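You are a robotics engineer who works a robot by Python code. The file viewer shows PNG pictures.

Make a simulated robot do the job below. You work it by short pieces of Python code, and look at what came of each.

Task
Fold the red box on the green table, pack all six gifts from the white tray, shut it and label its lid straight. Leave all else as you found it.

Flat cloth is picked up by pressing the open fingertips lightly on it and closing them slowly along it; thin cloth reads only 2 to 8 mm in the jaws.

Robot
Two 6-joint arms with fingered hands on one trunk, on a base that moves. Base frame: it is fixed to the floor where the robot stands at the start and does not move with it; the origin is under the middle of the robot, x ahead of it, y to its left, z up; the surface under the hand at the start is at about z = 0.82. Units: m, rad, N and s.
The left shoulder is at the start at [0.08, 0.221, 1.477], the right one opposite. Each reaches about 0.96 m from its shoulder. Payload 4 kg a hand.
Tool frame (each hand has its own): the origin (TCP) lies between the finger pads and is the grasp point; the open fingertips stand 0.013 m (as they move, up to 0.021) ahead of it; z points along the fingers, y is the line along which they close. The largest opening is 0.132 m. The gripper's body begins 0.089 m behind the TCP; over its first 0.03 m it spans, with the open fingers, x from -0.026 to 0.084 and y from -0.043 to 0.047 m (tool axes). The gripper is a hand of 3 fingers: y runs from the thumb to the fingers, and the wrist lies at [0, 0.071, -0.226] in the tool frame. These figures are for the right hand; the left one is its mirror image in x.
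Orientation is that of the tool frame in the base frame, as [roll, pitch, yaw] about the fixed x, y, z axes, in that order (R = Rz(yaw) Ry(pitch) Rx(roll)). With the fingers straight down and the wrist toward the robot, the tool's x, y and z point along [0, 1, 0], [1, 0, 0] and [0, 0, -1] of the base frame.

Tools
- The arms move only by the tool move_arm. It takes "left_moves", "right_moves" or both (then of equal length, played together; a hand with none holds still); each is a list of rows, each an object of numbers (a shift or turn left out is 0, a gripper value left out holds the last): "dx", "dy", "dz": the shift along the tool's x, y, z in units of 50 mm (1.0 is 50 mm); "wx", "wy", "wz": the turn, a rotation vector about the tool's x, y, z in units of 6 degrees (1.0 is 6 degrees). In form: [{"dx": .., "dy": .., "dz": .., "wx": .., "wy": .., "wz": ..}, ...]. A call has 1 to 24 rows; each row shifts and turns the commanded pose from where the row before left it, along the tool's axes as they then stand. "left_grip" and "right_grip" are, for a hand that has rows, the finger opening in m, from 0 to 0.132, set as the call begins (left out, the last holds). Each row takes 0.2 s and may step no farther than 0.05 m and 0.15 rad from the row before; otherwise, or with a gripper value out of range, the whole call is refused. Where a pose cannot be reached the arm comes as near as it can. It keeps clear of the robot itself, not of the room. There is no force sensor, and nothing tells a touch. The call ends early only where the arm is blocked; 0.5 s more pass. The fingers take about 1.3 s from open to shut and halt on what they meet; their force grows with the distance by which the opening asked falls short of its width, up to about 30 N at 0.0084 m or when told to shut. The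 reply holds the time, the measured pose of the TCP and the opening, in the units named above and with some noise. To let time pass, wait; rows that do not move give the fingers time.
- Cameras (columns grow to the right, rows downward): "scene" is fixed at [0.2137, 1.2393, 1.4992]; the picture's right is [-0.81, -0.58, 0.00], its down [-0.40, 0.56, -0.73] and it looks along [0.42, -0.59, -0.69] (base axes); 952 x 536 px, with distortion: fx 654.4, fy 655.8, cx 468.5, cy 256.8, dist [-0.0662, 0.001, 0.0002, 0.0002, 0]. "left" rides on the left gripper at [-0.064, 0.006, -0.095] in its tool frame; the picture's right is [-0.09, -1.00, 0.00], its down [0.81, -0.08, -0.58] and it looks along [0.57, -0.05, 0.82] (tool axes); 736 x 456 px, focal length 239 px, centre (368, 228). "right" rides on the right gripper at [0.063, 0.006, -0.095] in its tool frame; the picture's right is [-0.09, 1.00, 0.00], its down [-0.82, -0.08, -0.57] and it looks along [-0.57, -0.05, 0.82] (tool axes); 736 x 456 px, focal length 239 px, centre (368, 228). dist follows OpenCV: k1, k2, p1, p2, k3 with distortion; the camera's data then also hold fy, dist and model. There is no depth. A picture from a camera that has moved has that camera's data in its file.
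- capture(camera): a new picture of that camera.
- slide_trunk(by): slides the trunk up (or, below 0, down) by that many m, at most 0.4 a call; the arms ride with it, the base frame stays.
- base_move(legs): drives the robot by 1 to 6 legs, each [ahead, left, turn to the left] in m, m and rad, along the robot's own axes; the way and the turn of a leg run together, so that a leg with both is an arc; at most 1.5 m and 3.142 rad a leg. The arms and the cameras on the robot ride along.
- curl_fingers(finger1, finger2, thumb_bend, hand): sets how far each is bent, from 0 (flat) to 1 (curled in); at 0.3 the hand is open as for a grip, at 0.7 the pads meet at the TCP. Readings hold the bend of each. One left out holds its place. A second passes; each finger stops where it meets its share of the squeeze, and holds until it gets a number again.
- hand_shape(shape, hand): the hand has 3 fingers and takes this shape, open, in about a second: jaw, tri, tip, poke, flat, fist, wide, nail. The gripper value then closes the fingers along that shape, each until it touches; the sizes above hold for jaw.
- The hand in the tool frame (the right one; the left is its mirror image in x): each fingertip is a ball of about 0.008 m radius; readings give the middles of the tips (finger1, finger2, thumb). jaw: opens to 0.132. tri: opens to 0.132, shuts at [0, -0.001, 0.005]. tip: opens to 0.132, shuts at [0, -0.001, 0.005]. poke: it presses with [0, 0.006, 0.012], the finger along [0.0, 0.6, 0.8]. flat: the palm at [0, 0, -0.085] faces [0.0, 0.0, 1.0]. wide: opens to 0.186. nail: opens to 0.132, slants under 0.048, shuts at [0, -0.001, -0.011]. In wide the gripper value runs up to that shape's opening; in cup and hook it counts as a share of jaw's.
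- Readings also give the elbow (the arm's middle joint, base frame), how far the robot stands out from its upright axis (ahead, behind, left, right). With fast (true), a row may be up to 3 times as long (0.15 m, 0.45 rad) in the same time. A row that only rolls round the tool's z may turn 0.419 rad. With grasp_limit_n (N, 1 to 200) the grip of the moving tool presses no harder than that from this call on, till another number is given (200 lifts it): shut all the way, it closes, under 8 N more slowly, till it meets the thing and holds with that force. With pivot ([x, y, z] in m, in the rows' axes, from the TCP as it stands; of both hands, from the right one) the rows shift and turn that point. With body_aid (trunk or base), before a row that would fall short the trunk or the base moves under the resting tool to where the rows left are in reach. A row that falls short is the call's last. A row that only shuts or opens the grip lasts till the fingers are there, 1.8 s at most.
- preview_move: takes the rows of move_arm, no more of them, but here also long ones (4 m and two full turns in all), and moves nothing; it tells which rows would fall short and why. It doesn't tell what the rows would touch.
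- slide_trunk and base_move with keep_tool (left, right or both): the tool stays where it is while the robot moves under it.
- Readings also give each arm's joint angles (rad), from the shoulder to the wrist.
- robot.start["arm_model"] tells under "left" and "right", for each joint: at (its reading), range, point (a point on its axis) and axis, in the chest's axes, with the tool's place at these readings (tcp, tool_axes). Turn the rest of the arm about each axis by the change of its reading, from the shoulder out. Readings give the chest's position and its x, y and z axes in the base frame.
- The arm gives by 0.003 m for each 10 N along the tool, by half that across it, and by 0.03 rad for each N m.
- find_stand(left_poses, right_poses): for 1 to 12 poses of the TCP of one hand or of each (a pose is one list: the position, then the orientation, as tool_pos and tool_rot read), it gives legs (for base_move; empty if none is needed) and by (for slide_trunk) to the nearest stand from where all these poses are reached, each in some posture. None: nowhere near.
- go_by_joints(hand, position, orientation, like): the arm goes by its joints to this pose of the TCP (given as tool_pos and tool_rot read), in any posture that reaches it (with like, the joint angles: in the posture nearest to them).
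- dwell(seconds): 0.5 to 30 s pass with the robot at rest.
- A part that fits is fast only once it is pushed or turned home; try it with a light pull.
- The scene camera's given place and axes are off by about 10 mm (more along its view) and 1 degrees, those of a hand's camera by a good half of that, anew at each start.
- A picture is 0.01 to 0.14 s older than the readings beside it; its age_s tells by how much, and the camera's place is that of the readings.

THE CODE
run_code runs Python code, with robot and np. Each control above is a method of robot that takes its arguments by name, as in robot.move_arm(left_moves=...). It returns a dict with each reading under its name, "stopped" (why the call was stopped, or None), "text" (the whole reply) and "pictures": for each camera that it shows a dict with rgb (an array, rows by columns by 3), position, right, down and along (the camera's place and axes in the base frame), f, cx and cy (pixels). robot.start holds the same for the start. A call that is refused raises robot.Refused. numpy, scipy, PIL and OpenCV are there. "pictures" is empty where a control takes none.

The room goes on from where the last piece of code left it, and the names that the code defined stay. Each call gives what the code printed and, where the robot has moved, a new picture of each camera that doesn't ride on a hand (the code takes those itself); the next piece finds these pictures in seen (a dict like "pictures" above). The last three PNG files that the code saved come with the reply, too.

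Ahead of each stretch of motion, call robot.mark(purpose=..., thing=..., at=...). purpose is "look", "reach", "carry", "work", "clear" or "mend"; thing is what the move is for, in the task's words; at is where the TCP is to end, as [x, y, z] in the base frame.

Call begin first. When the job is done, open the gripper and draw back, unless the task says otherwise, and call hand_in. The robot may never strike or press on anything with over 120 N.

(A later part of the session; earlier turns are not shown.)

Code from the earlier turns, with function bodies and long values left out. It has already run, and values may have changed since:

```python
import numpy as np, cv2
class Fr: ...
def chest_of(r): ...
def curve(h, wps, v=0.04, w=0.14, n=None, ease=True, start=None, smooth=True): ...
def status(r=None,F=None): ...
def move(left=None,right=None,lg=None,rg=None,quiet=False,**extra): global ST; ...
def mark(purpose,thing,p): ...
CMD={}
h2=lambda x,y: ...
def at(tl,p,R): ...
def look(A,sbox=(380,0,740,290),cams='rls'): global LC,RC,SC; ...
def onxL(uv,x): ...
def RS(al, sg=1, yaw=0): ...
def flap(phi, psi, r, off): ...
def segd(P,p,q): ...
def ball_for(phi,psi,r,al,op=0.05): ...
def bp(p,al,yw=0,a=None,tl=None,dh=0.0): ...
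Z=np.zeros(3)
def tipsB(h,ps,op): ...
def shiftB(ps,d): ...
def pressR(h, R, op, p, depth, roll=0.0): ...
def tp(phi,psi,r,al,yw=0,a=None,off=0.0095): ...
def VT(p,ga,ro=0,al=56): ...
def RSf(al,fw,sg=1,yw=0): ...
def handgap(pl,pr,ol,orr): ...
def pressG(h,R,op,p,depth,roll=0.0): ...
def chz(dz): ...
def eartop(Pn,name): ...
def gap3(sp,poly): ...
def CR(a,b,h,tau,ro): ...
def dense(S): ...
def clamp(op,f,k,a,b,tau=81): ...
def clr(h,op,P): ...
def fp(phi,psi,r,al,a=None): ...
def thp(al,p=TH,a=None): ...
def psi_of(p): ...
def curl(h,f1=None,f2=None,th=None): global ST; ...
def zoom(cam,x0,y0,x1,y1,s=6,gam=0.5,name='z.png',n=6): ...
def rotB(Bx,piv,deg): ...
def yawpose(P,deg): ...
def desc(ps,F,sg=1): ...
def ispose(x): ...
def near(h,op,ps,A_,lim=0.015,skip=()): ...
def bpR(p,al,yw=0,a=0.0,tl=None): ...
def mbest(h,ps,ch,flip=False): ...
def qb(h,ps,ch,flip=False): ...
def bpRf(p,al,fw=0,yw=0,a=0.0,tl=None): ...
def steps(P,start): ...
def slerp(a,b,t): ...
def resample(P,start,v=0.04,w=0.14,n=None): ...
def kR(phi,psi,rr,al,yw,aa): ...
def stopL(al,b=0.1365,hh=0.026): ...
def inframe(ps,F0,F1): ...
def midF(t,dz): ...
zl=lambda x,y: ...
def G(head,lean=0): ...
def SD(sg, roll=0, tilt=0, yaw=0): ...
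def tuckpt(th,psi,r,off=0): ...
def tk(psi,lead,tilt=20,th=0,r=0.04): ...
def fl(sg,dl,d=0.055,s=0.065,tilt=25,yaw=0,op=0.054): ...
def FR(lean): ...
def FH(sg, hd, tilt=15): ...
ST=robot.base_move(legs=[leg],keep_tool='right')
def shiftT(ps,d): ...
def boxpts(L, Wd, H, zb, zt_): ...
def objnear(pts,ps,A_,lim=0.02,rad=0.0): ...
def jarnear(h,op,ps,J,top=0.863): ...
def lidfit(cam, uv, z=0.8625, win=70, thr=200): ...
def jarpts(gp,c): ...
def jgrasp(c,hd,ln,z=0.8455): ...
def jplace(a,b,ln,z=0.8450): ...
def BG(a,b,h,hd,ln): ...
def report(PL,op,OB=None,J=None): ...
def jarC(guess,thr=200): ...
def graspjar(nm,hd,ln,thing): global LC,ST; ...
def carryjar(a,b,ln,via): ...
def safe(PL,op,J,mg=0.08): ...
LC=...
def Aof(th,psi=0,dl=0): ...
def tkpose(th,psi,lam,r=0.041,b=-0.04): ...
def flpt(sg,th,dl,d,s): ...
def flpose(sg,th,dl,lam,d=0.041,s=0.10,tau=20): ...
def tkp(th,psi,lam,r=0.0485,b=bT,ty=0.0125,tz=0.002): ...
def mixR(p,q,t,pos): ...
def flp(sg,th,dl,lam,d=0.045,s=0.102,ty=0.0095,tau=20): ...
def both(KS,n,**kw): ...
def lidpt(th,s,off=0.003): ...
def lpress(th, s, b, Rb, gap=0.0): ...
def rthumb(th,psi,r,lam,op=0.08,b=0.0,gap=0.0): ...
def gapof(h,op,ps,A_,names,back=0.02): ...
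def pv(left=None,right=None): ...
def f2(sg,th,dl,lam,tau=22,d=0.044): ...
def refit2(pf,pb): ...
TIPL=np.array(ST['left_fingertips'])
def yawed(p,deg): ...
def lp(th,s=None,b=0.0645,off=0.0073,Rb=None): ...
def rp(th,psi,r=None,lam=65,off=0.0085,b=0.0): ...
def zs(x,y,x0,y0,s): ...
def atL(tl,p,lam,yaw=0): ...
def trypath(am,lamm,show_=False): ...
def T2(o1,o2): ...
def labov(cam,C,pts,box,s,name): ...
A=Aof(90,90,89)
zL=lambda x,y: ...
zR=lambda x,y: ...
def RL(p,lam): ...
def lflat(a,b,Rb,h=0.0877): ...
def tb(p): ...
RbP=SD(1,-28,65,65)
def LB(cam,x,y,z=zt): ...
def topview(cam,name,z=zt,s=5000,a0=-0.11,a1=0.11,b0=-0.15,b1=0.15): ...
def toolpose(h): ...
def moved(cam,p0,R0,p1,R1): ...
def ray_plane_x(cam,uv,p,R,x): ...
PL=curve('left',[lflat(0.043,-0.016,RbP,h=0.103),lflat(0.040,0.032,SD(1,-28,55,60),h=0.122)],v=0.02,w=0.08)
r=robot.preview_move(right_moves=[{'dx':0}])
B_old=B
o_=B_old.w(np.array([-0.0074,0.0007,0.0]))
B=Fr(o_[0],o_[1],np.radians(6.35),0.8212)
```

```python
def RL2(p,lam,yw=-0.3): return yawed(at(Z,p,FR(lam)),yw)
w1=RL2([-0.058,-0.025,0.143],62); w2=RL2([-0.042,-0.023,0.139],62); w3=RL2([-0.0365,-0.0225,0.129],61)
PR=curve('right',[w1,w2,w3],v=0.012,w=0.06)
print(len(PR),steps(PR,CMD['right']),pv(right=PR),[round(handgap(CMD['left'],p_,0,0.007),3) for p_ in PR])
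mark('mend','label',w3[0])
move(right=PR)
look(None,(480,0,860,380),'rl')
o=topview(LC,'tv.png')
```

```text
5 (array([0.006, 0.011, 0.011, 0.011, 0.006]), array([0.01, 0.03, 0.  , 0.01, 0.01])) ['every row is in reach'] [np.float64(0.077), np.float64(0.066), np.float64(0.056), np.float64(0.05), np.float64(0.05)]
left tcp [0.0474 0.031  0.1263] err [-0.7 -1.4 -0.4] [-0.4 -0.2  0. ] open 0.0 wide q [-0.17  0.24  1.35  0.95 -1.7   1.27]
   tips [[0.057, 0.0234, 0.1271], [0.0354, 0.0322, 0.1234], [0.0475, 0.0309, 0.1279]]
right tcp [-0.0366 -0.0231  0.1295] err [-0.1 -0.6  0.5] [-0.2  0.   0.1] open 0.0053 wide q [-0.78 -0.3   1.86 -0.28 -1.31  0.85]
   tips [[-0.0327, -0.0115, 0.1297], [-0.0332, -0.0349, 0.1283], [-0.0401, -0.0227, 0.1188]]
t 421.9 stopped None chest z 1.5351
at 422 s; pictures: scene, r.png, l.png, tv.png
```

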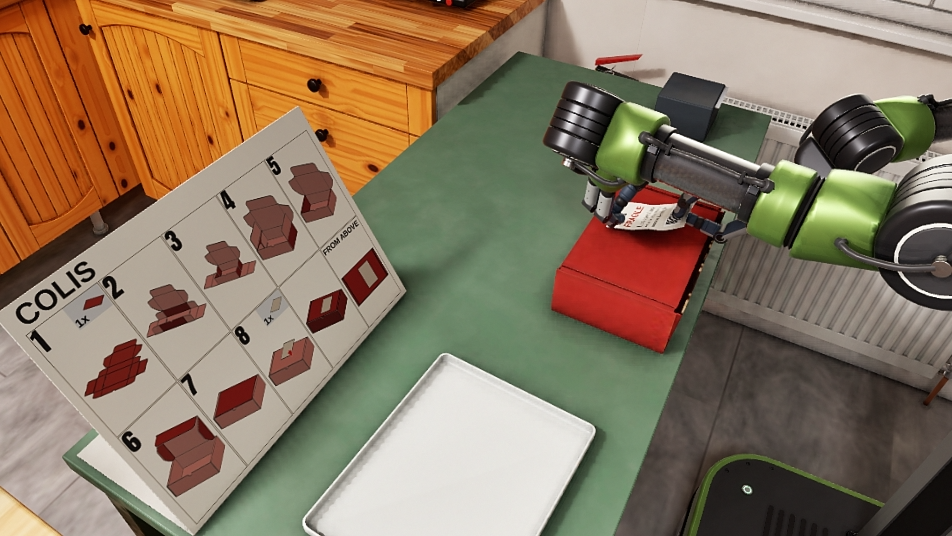

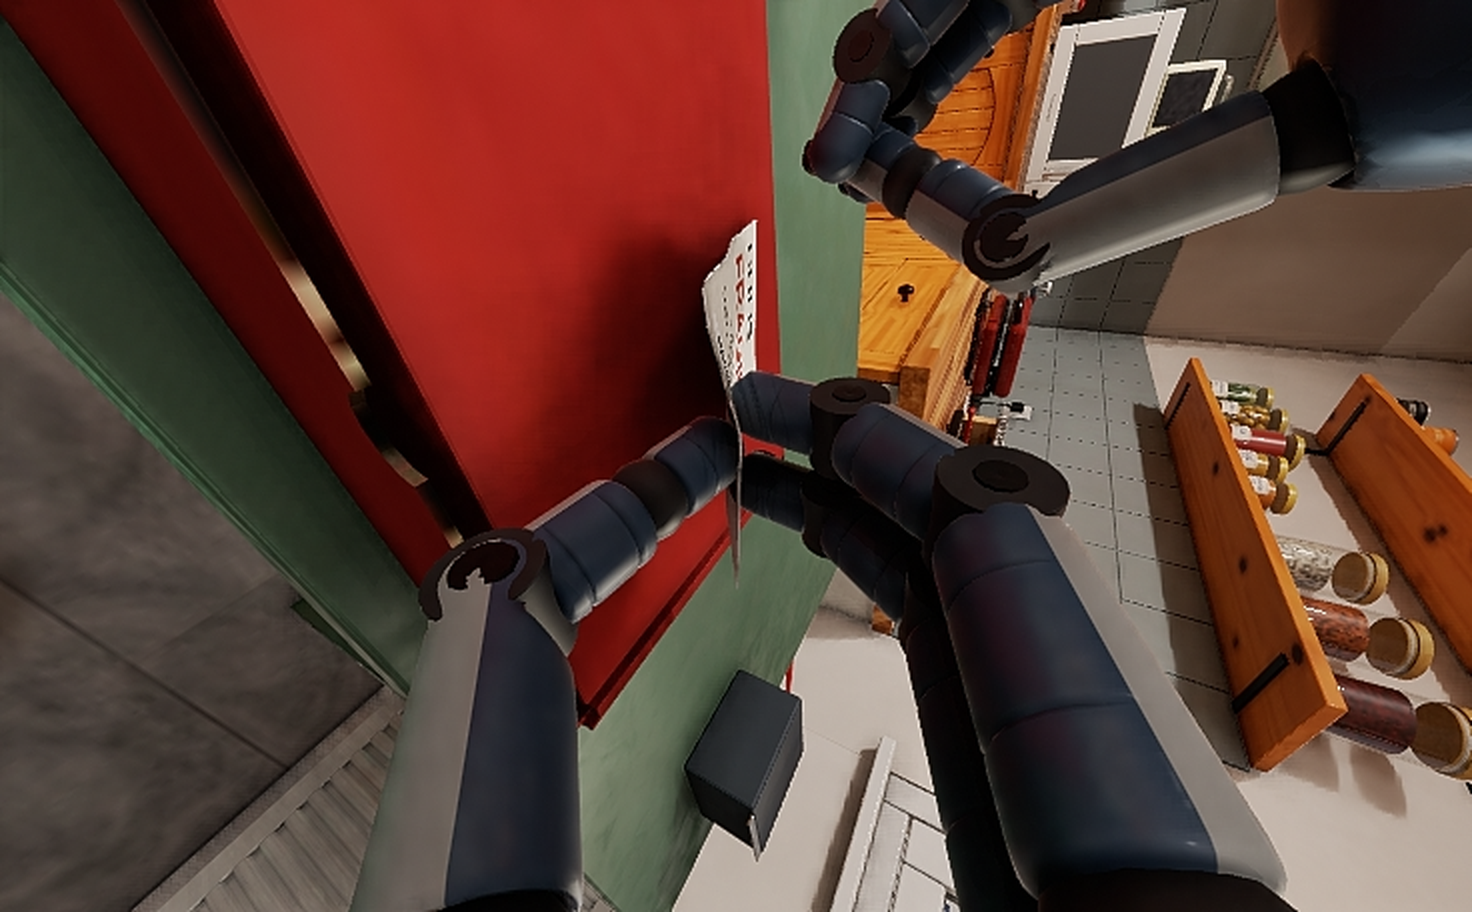

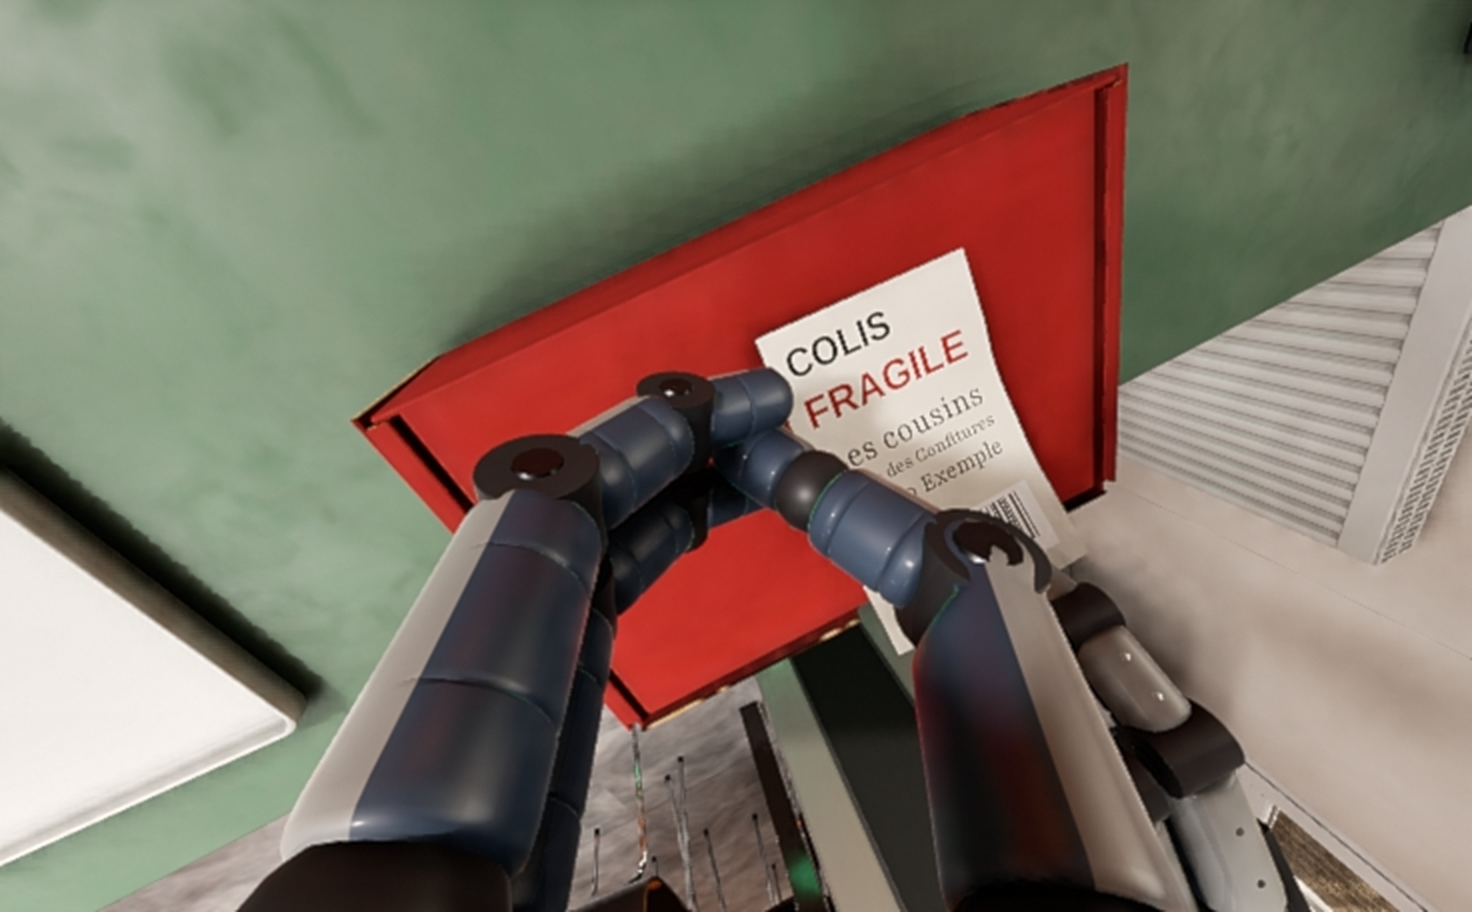

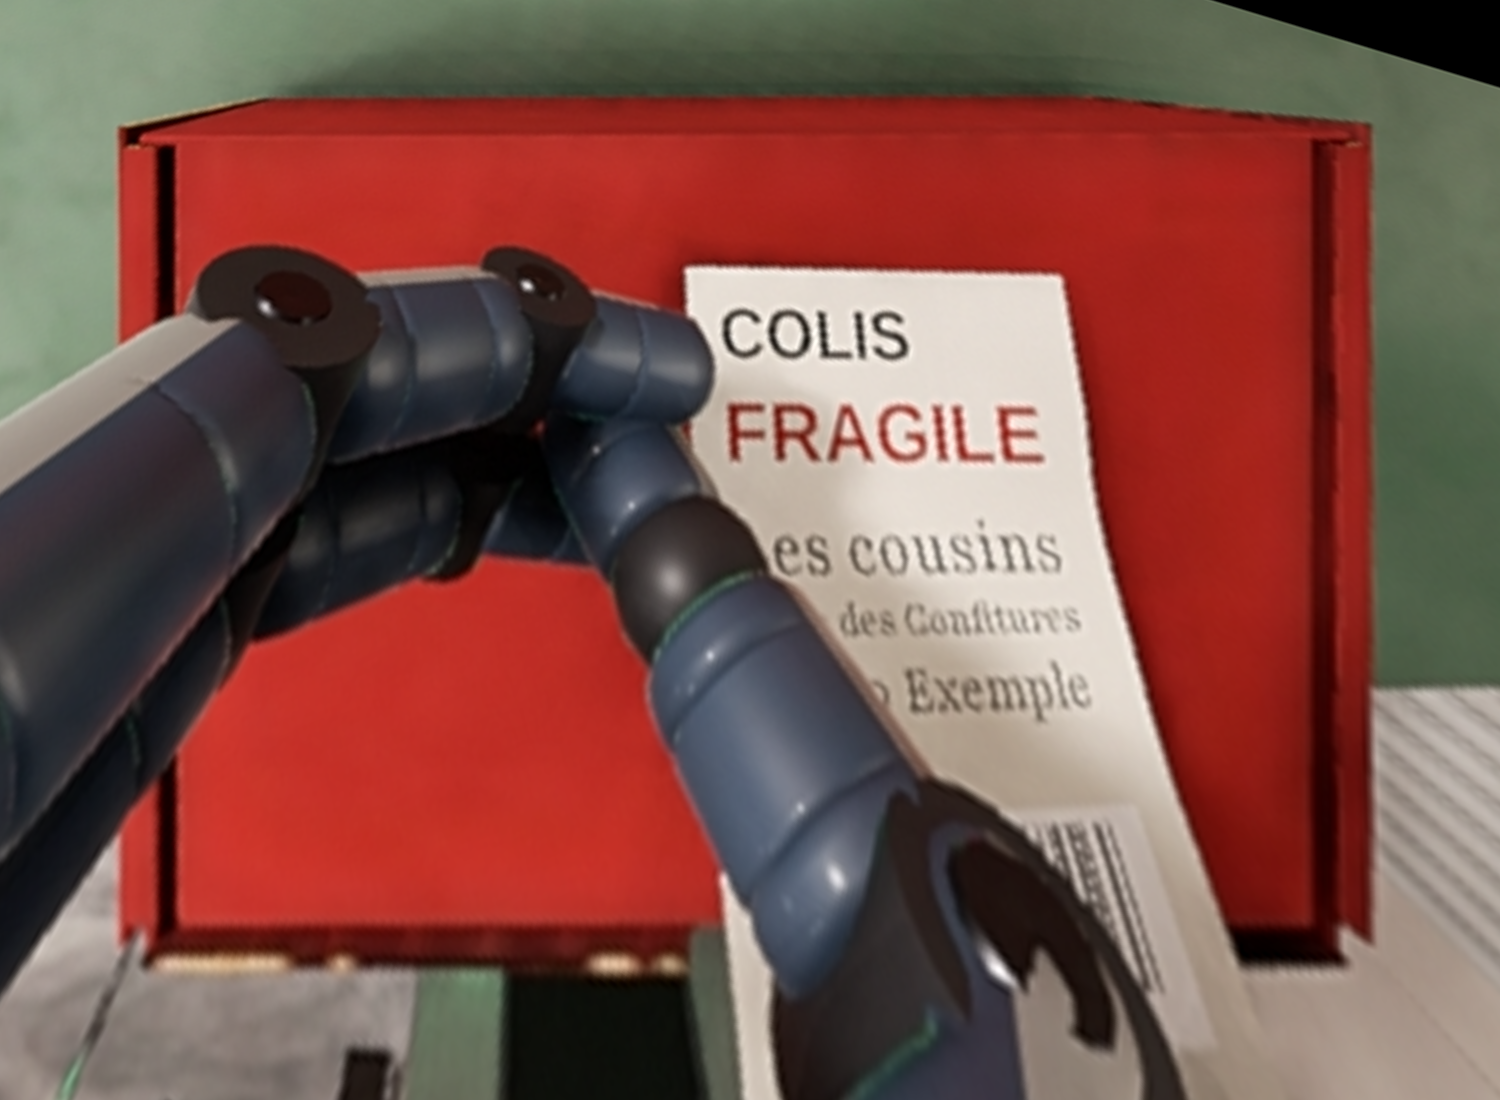

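```python
low2=RL2([-0.040,-0.0215,0.112],49,1.0)
PR=curve('right',[low2],v=0.012,w=0.05)
print(len(PR),steps(PR,CMD['right']),pv(right=PR),[round(handgap(CMD['left'],p_,0,0.007),3) for p_ in PR])
print([near('right',0.008,p_,A,0.012) for p_ in PR])
mark('mend','label',low2[0])
move(right=PR)
look(None,(480,0,860,380),'rl')
o=topview(LC,'tv.png')
```

```text
6 (array([0.002, 0.003, 0.003, 0.003, 0.003, 0.002]), array([0.02, 0.04, 0.04, 0.04, 0.04, 0.02])) ['every row is in reach'] [np.float64(0.051), np.float64(0.052), np.float64(0.054), np.float64(0.055), np.float64(0.055), np.float64(0.055)]
[[], [], ['lid:th@33 12'], ['lid:th@33 9'], ['lid:th@33 7', 'tuck:th@33 11'], ['lid:th@33 6', 'tuck:th@33 9']]
left tcp [0.0473 0.031  0.1263] err [-0.8 -1.4 -0.4] [-0.4 -0.2  0. ] open 0.0 wide q [-0.17  0.24  1.35  0.95 -1.7   1.27]
   tips [[0.0569, 0.0235, 0.1271], [0.0353, 0.0322, 0.1234], [0.0474, 0.0309, 0.1279]]
right tcp [-0.0416 -0.0218  0.114 ] err [-1.6 -0.3  2. ] [-0.1  0.2  0.1] open 0.0053 wide q [-0.69 -0.24  1.85 -0.1  -1.49  0.7 ]
   tips [[-0.0381, -0.01, 0.1134], [-0.0383, -0.0334, 0.1121], [-0.0474, -0.0214, 0.1043]]
t 423.6 stopped None chest z 1.5351
at 424 s; pictures: scene, r.png, l.png, tv.png
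```

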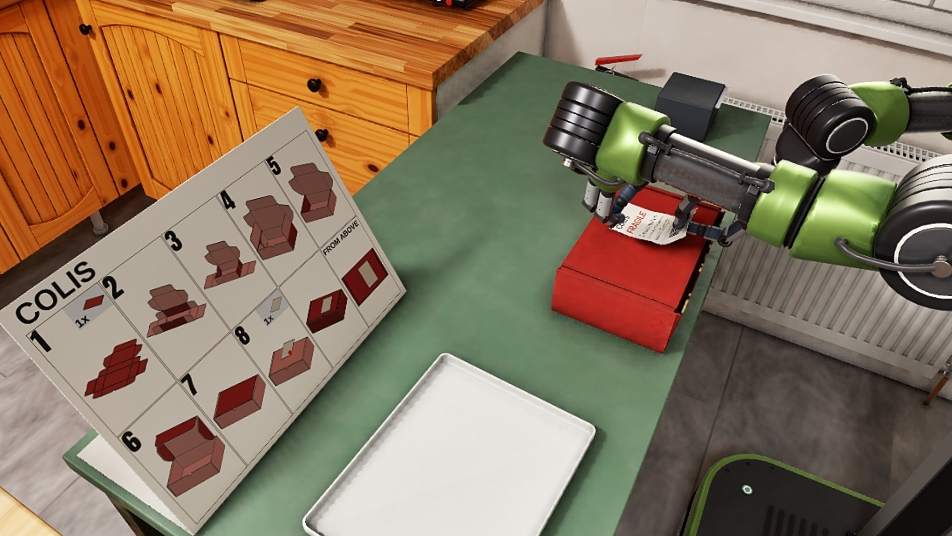

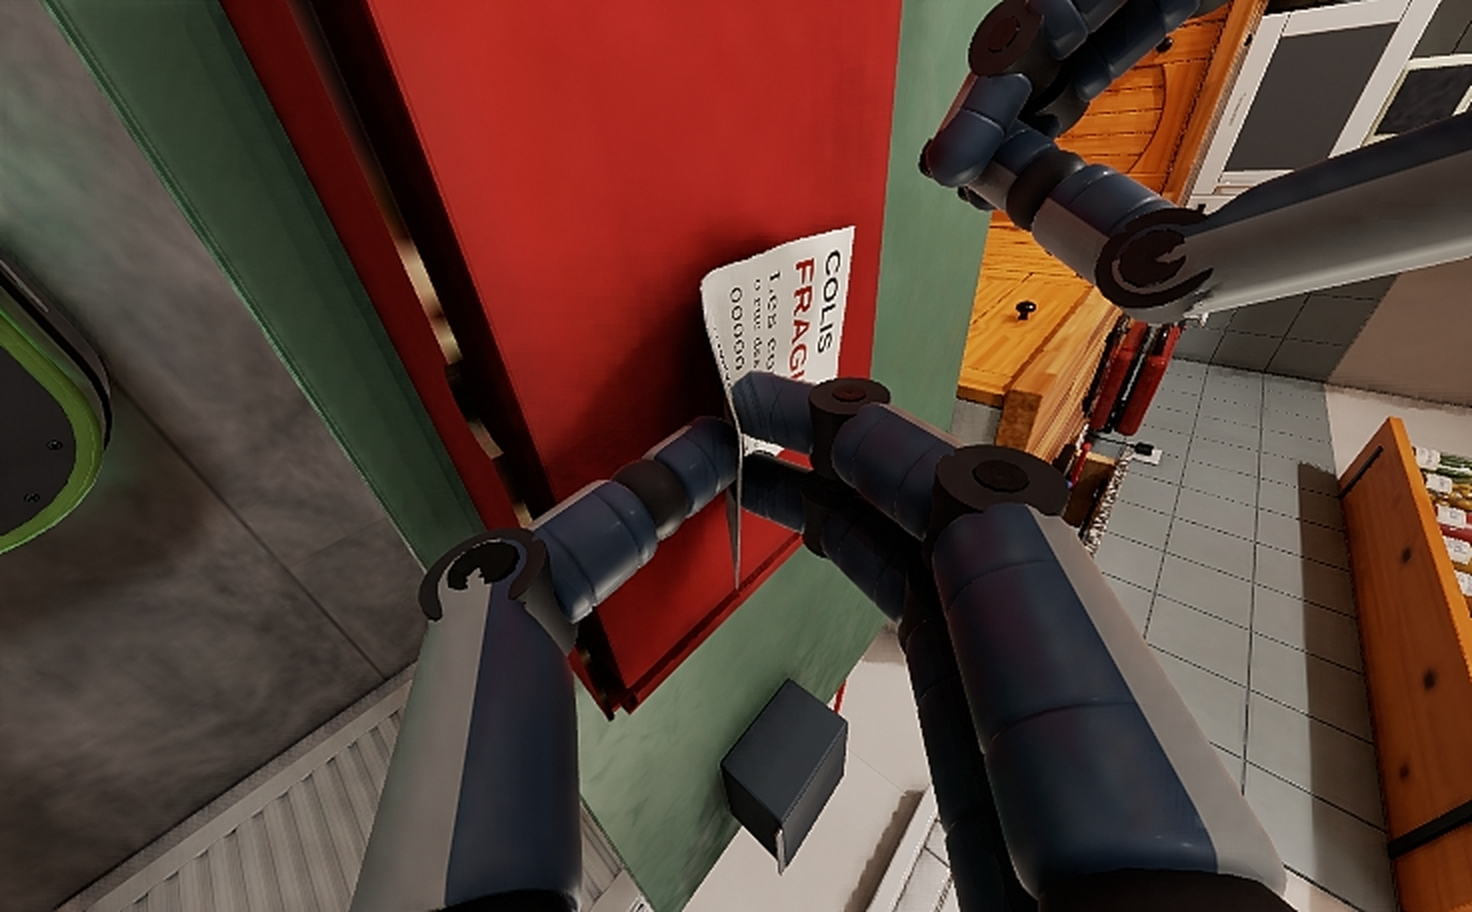

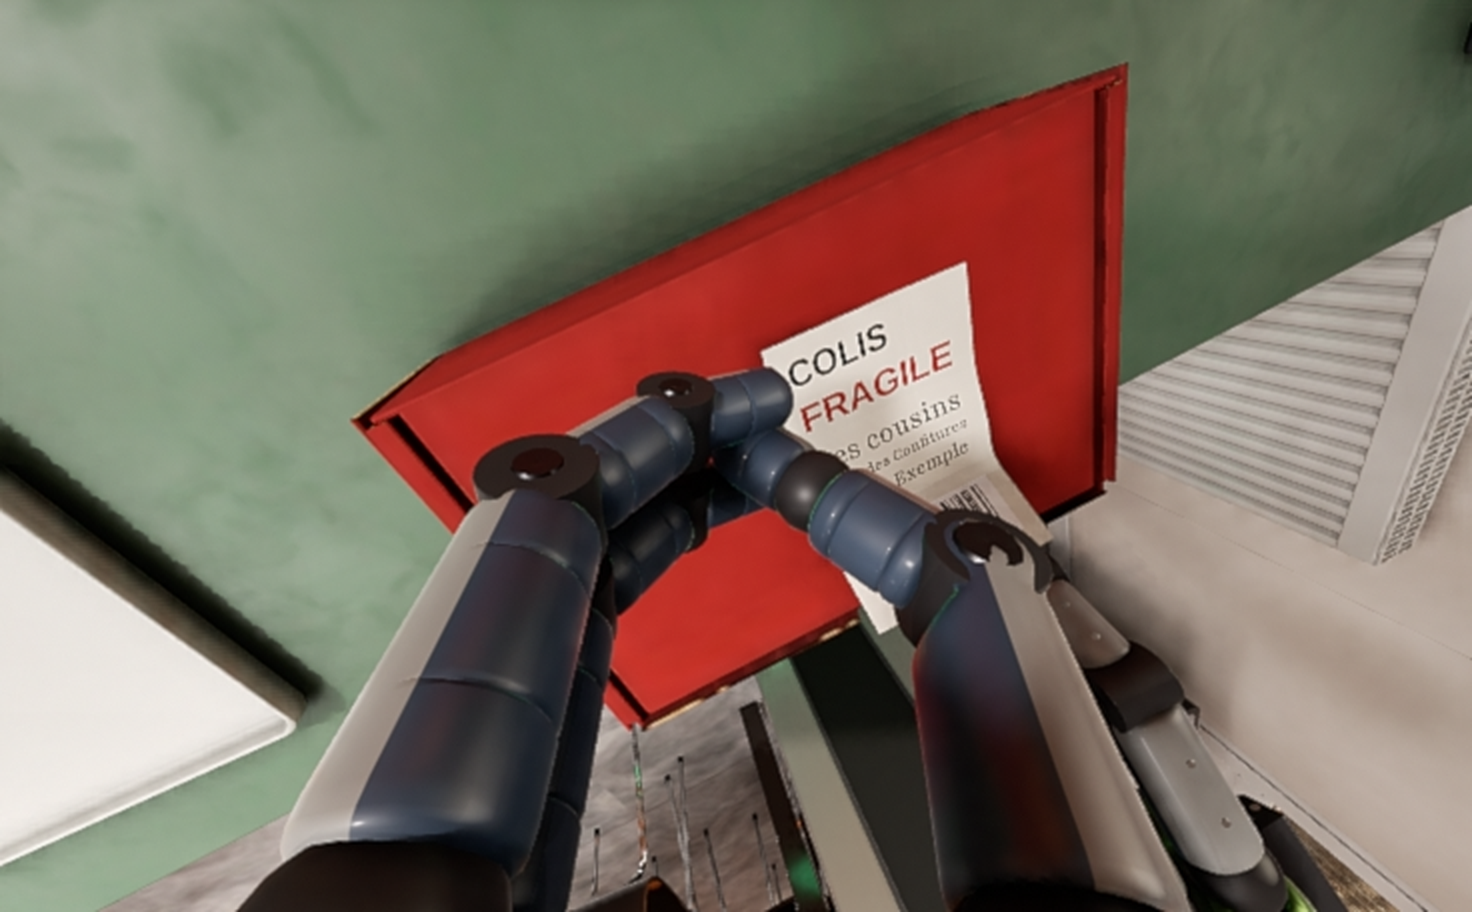

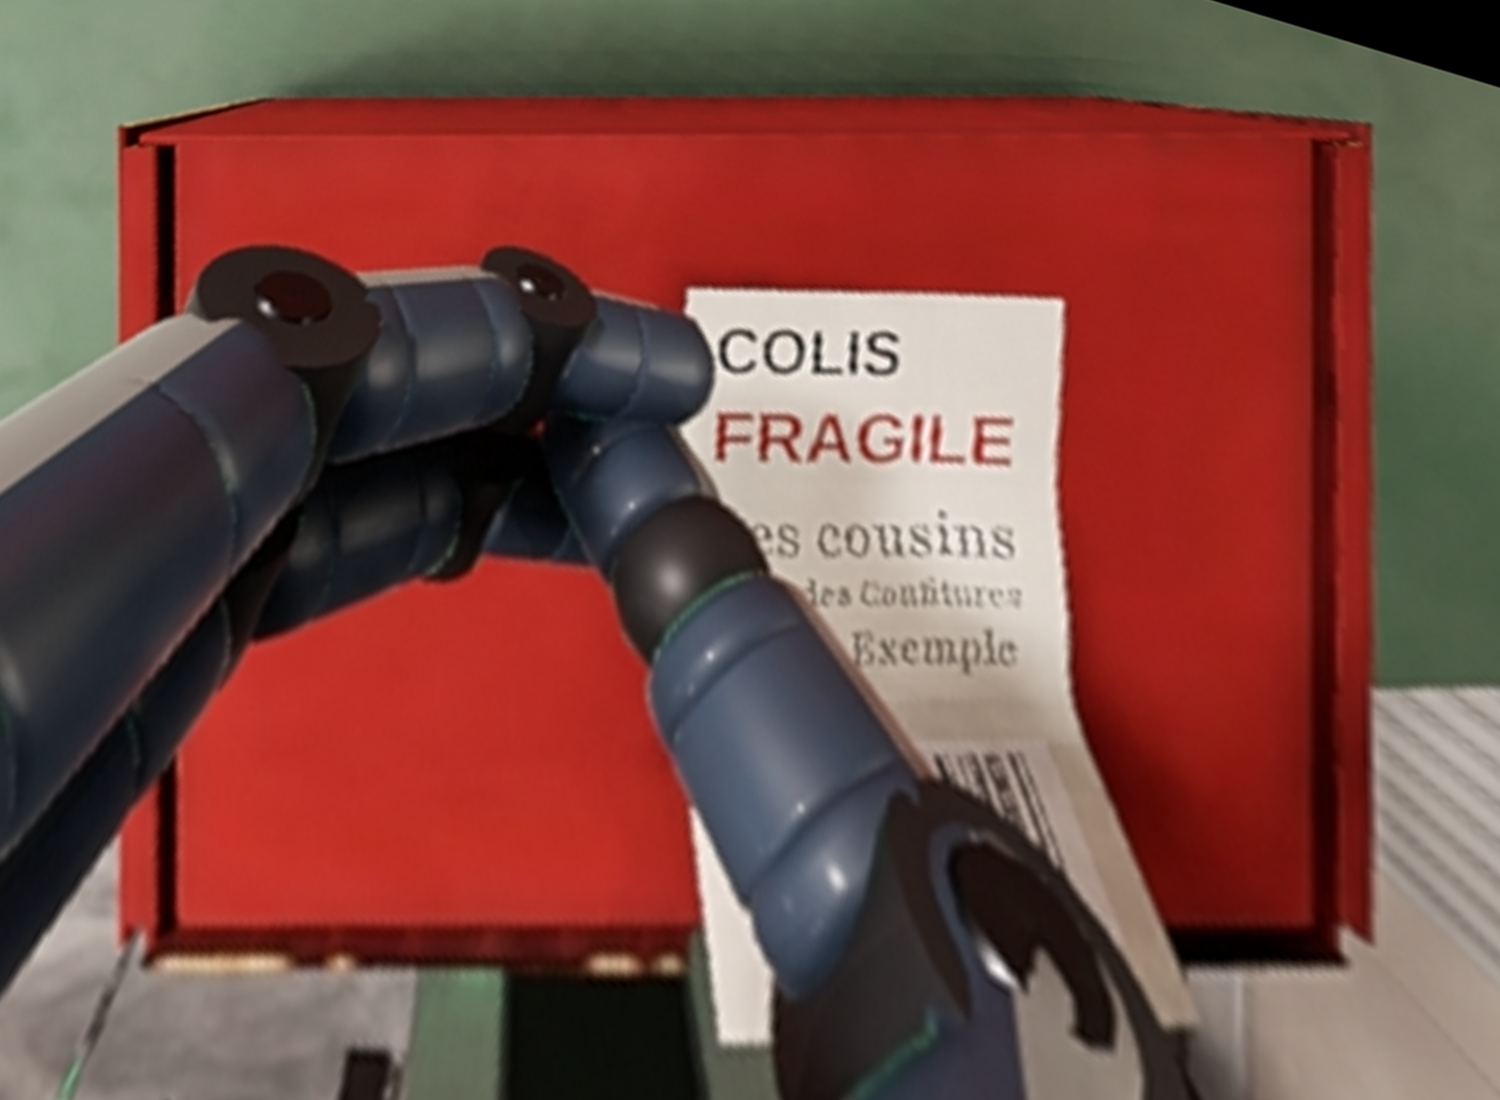

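```python
print('FL',T2((LC,h2(761,351)),(RC,h2(854,226))))
print('NL',T2((LC,h2(879,634)),(RC,h2(700,287))))
for p_ in ((854,226),(815,234),(777,245),(745,259),(712,270)): print('RC left edge',LB(RC,*p_))
for p_ in ((966,262),(970,320),(974,355),(985,410),(995,450)): print('LC right edge',LB(LC,*p_))
o=topview(RC,'tv.png')
zoom('scene',590,170,790,270,7,0.9,'z3.png')
```

```text
FL (array([0.0535, 0.0121, 0.0847]), 0.0009)
NL (array([-0.052 ,  0.0168,  0.1142]), 0.0024)
RC left edge [0.0603 0.01   0.081 ]
RC left edge [0.0344 0.0117 0.081 ]
RC left edge [0.0133 0.0121 0.081 ]
RC left edge [-0.0023  0.0112  0.081 ]
RC left edge [-0.0164  0.0112  0.081 ]
LC right edge [ 0.0499 -0.0628  0.081 ]
LC right edge [ 0.0299 -0.0615  0.081 ]
LC right edge [ 0.0163 -0.0613  0.081 ]
LC right edge [-0.0083 -0.0629  0.081 ]
LC right edge [-0.0289 -0.0651  0.081 ]
at 424 s; pictures: tv.png, z3.png
```

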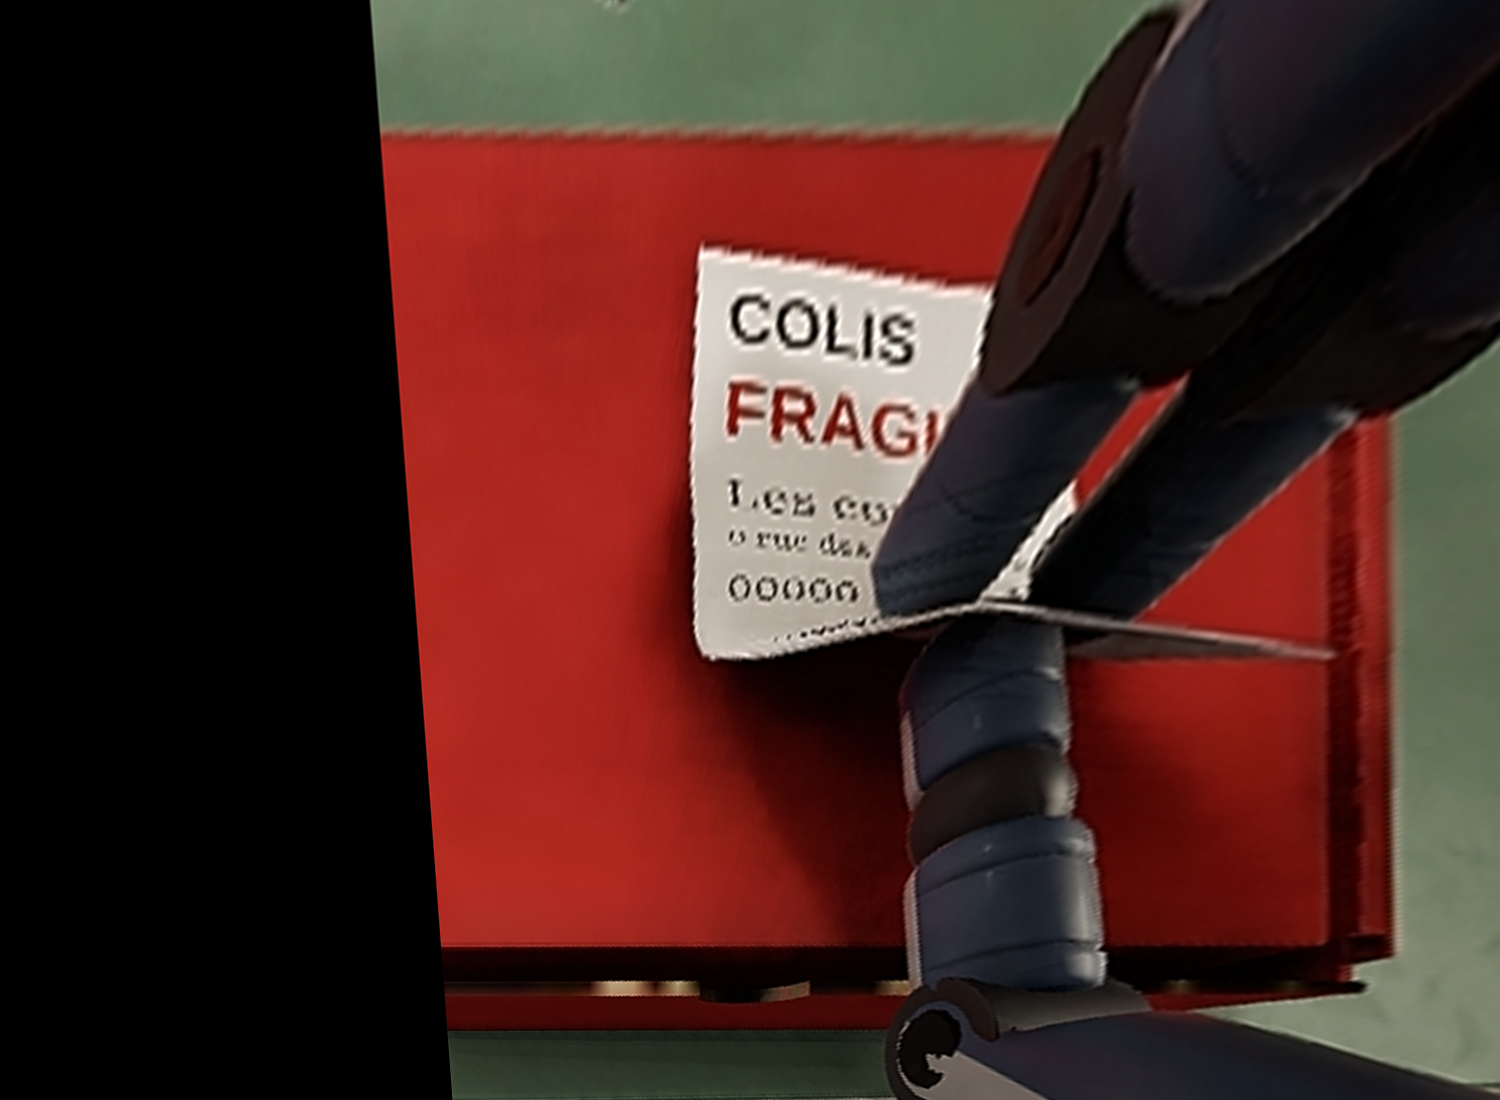

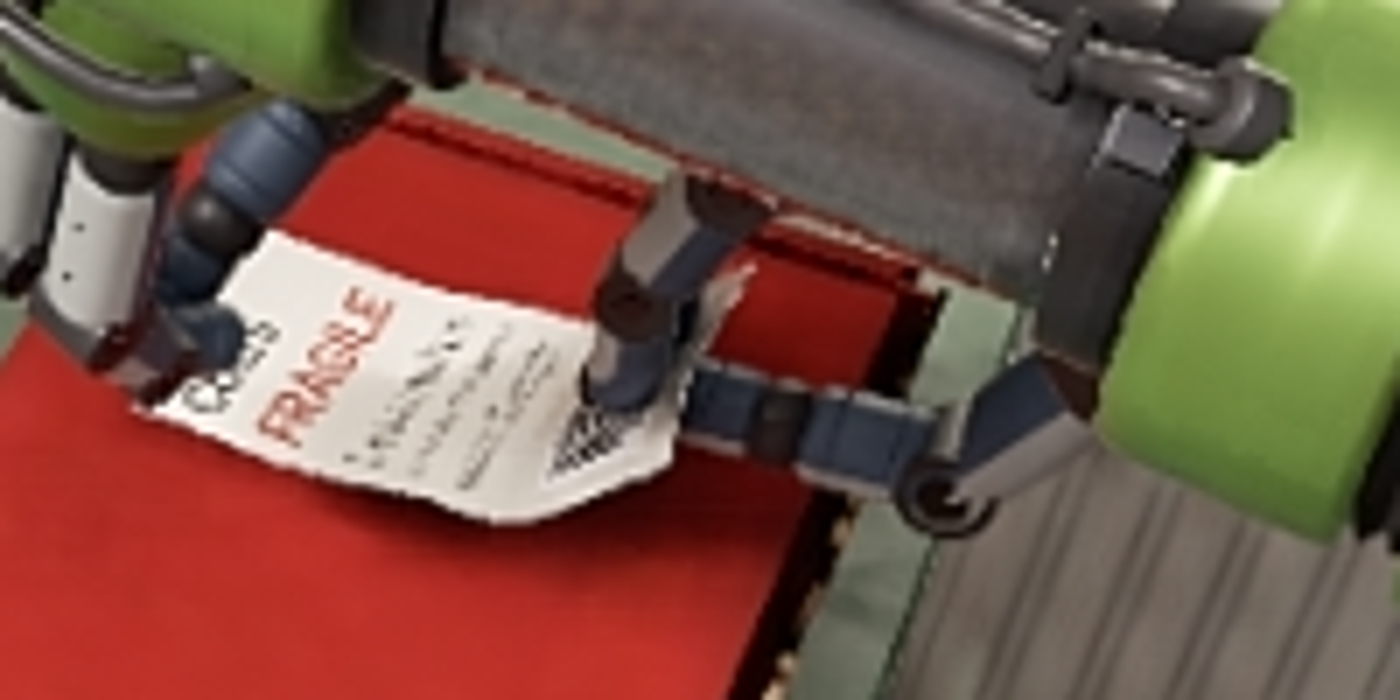

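```python
low3=RL2([-0.0335,-0.021,0.110],49,2.7)
lhov=lflat(0.032,-0.014,RbP,h=0.103)
PL=curve('left',[lhov],v=0.016,w=0.07,n=5); PR=curve('right',[low3],n=5)
print(steps(PL,CMD['left']),pv(left=PL,right=PR),[round(handgap(a_,b_,0,0.007),3) for a_,b_ in zip(PL,PR)],handgap(lflat(0.031,-0.019,RbP,h=0.085),low3,0,0.03),near('right',0.008,low3,A,0.012))
for p_ in PL: print(np.round(B.l((p_[0]+TIPL@p_[1].T)),3).tolist())
mark('mend','label',low3[0])
move(left=PL,right=PR)
look(None,(480,0,860,380),'r')
o=topview(LC,'tv.png'); o=topview(RC,'tv2.png')
```

```text
(array([0.007, 0.013, 0.013, 0.013, 0.007]), array([0.02, 0.05, 0.05, 0.05, 0.02])) ['every row is in reach'] [np.float64(0.051), np.float64(0.045), np.float64(0.04), np.float64(0.033), np.float64(0.031)] 0.020838810286508594 ['lid:th@33 4', 'tuck:th@37 9']
[[0.057, 0.021, 0.123], [0.034, 0.029, 0.12], [0.046, 0.028, 0.124]]
[[0.053, 0.01, 0.117], [0.03, 0.017, 0.115], [0.042, 0.016, 0.119]]
[[0.049, -0.002, 0.112], [0.026, 0.006, 0.11], [0.038, 0.005, 0.113]]
[[0.045, -0.013, 0.106], [0.022, -0.006, 0.106], [0.034, -0.006, 0.108]]
[[0.043, -0.019, 0.103], [0.02, -0.011, 0.103], [0.032, -0.012, 0.106]]
left tcp [ 0.0332 -0.0131  0.105 ] err [ 0.1  0.1 -0.8] [-0.5 -0.2 -0.2] open 0.0 wide q [-0.3   0.32  1.2   0.9  -1.63  1.46]
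   tips [[0.043, -0.0203, 0.1035], [0.0209, -0.012, 0.1041], [0.0336, -0.0134, 0.1065]]
right tcp [-0.0352 -0.021   0.1117] err [-1.7  0.   1.7] [-0.   0.1 -0.1] open 0.0054 wide q [-0.66 -0.24  1.84 -0.09 -1.48  0.64]
   tips [[-0.0319, -0.0091, 0.1112], [-0.0316, -0.0325, 0.1098], [-0.0409, -0.0207, 0.102]]
t 425.2 stopped None chest z 1.5351
at 425 s; pictures: scene, r.png, tv.png, tv2.png
```

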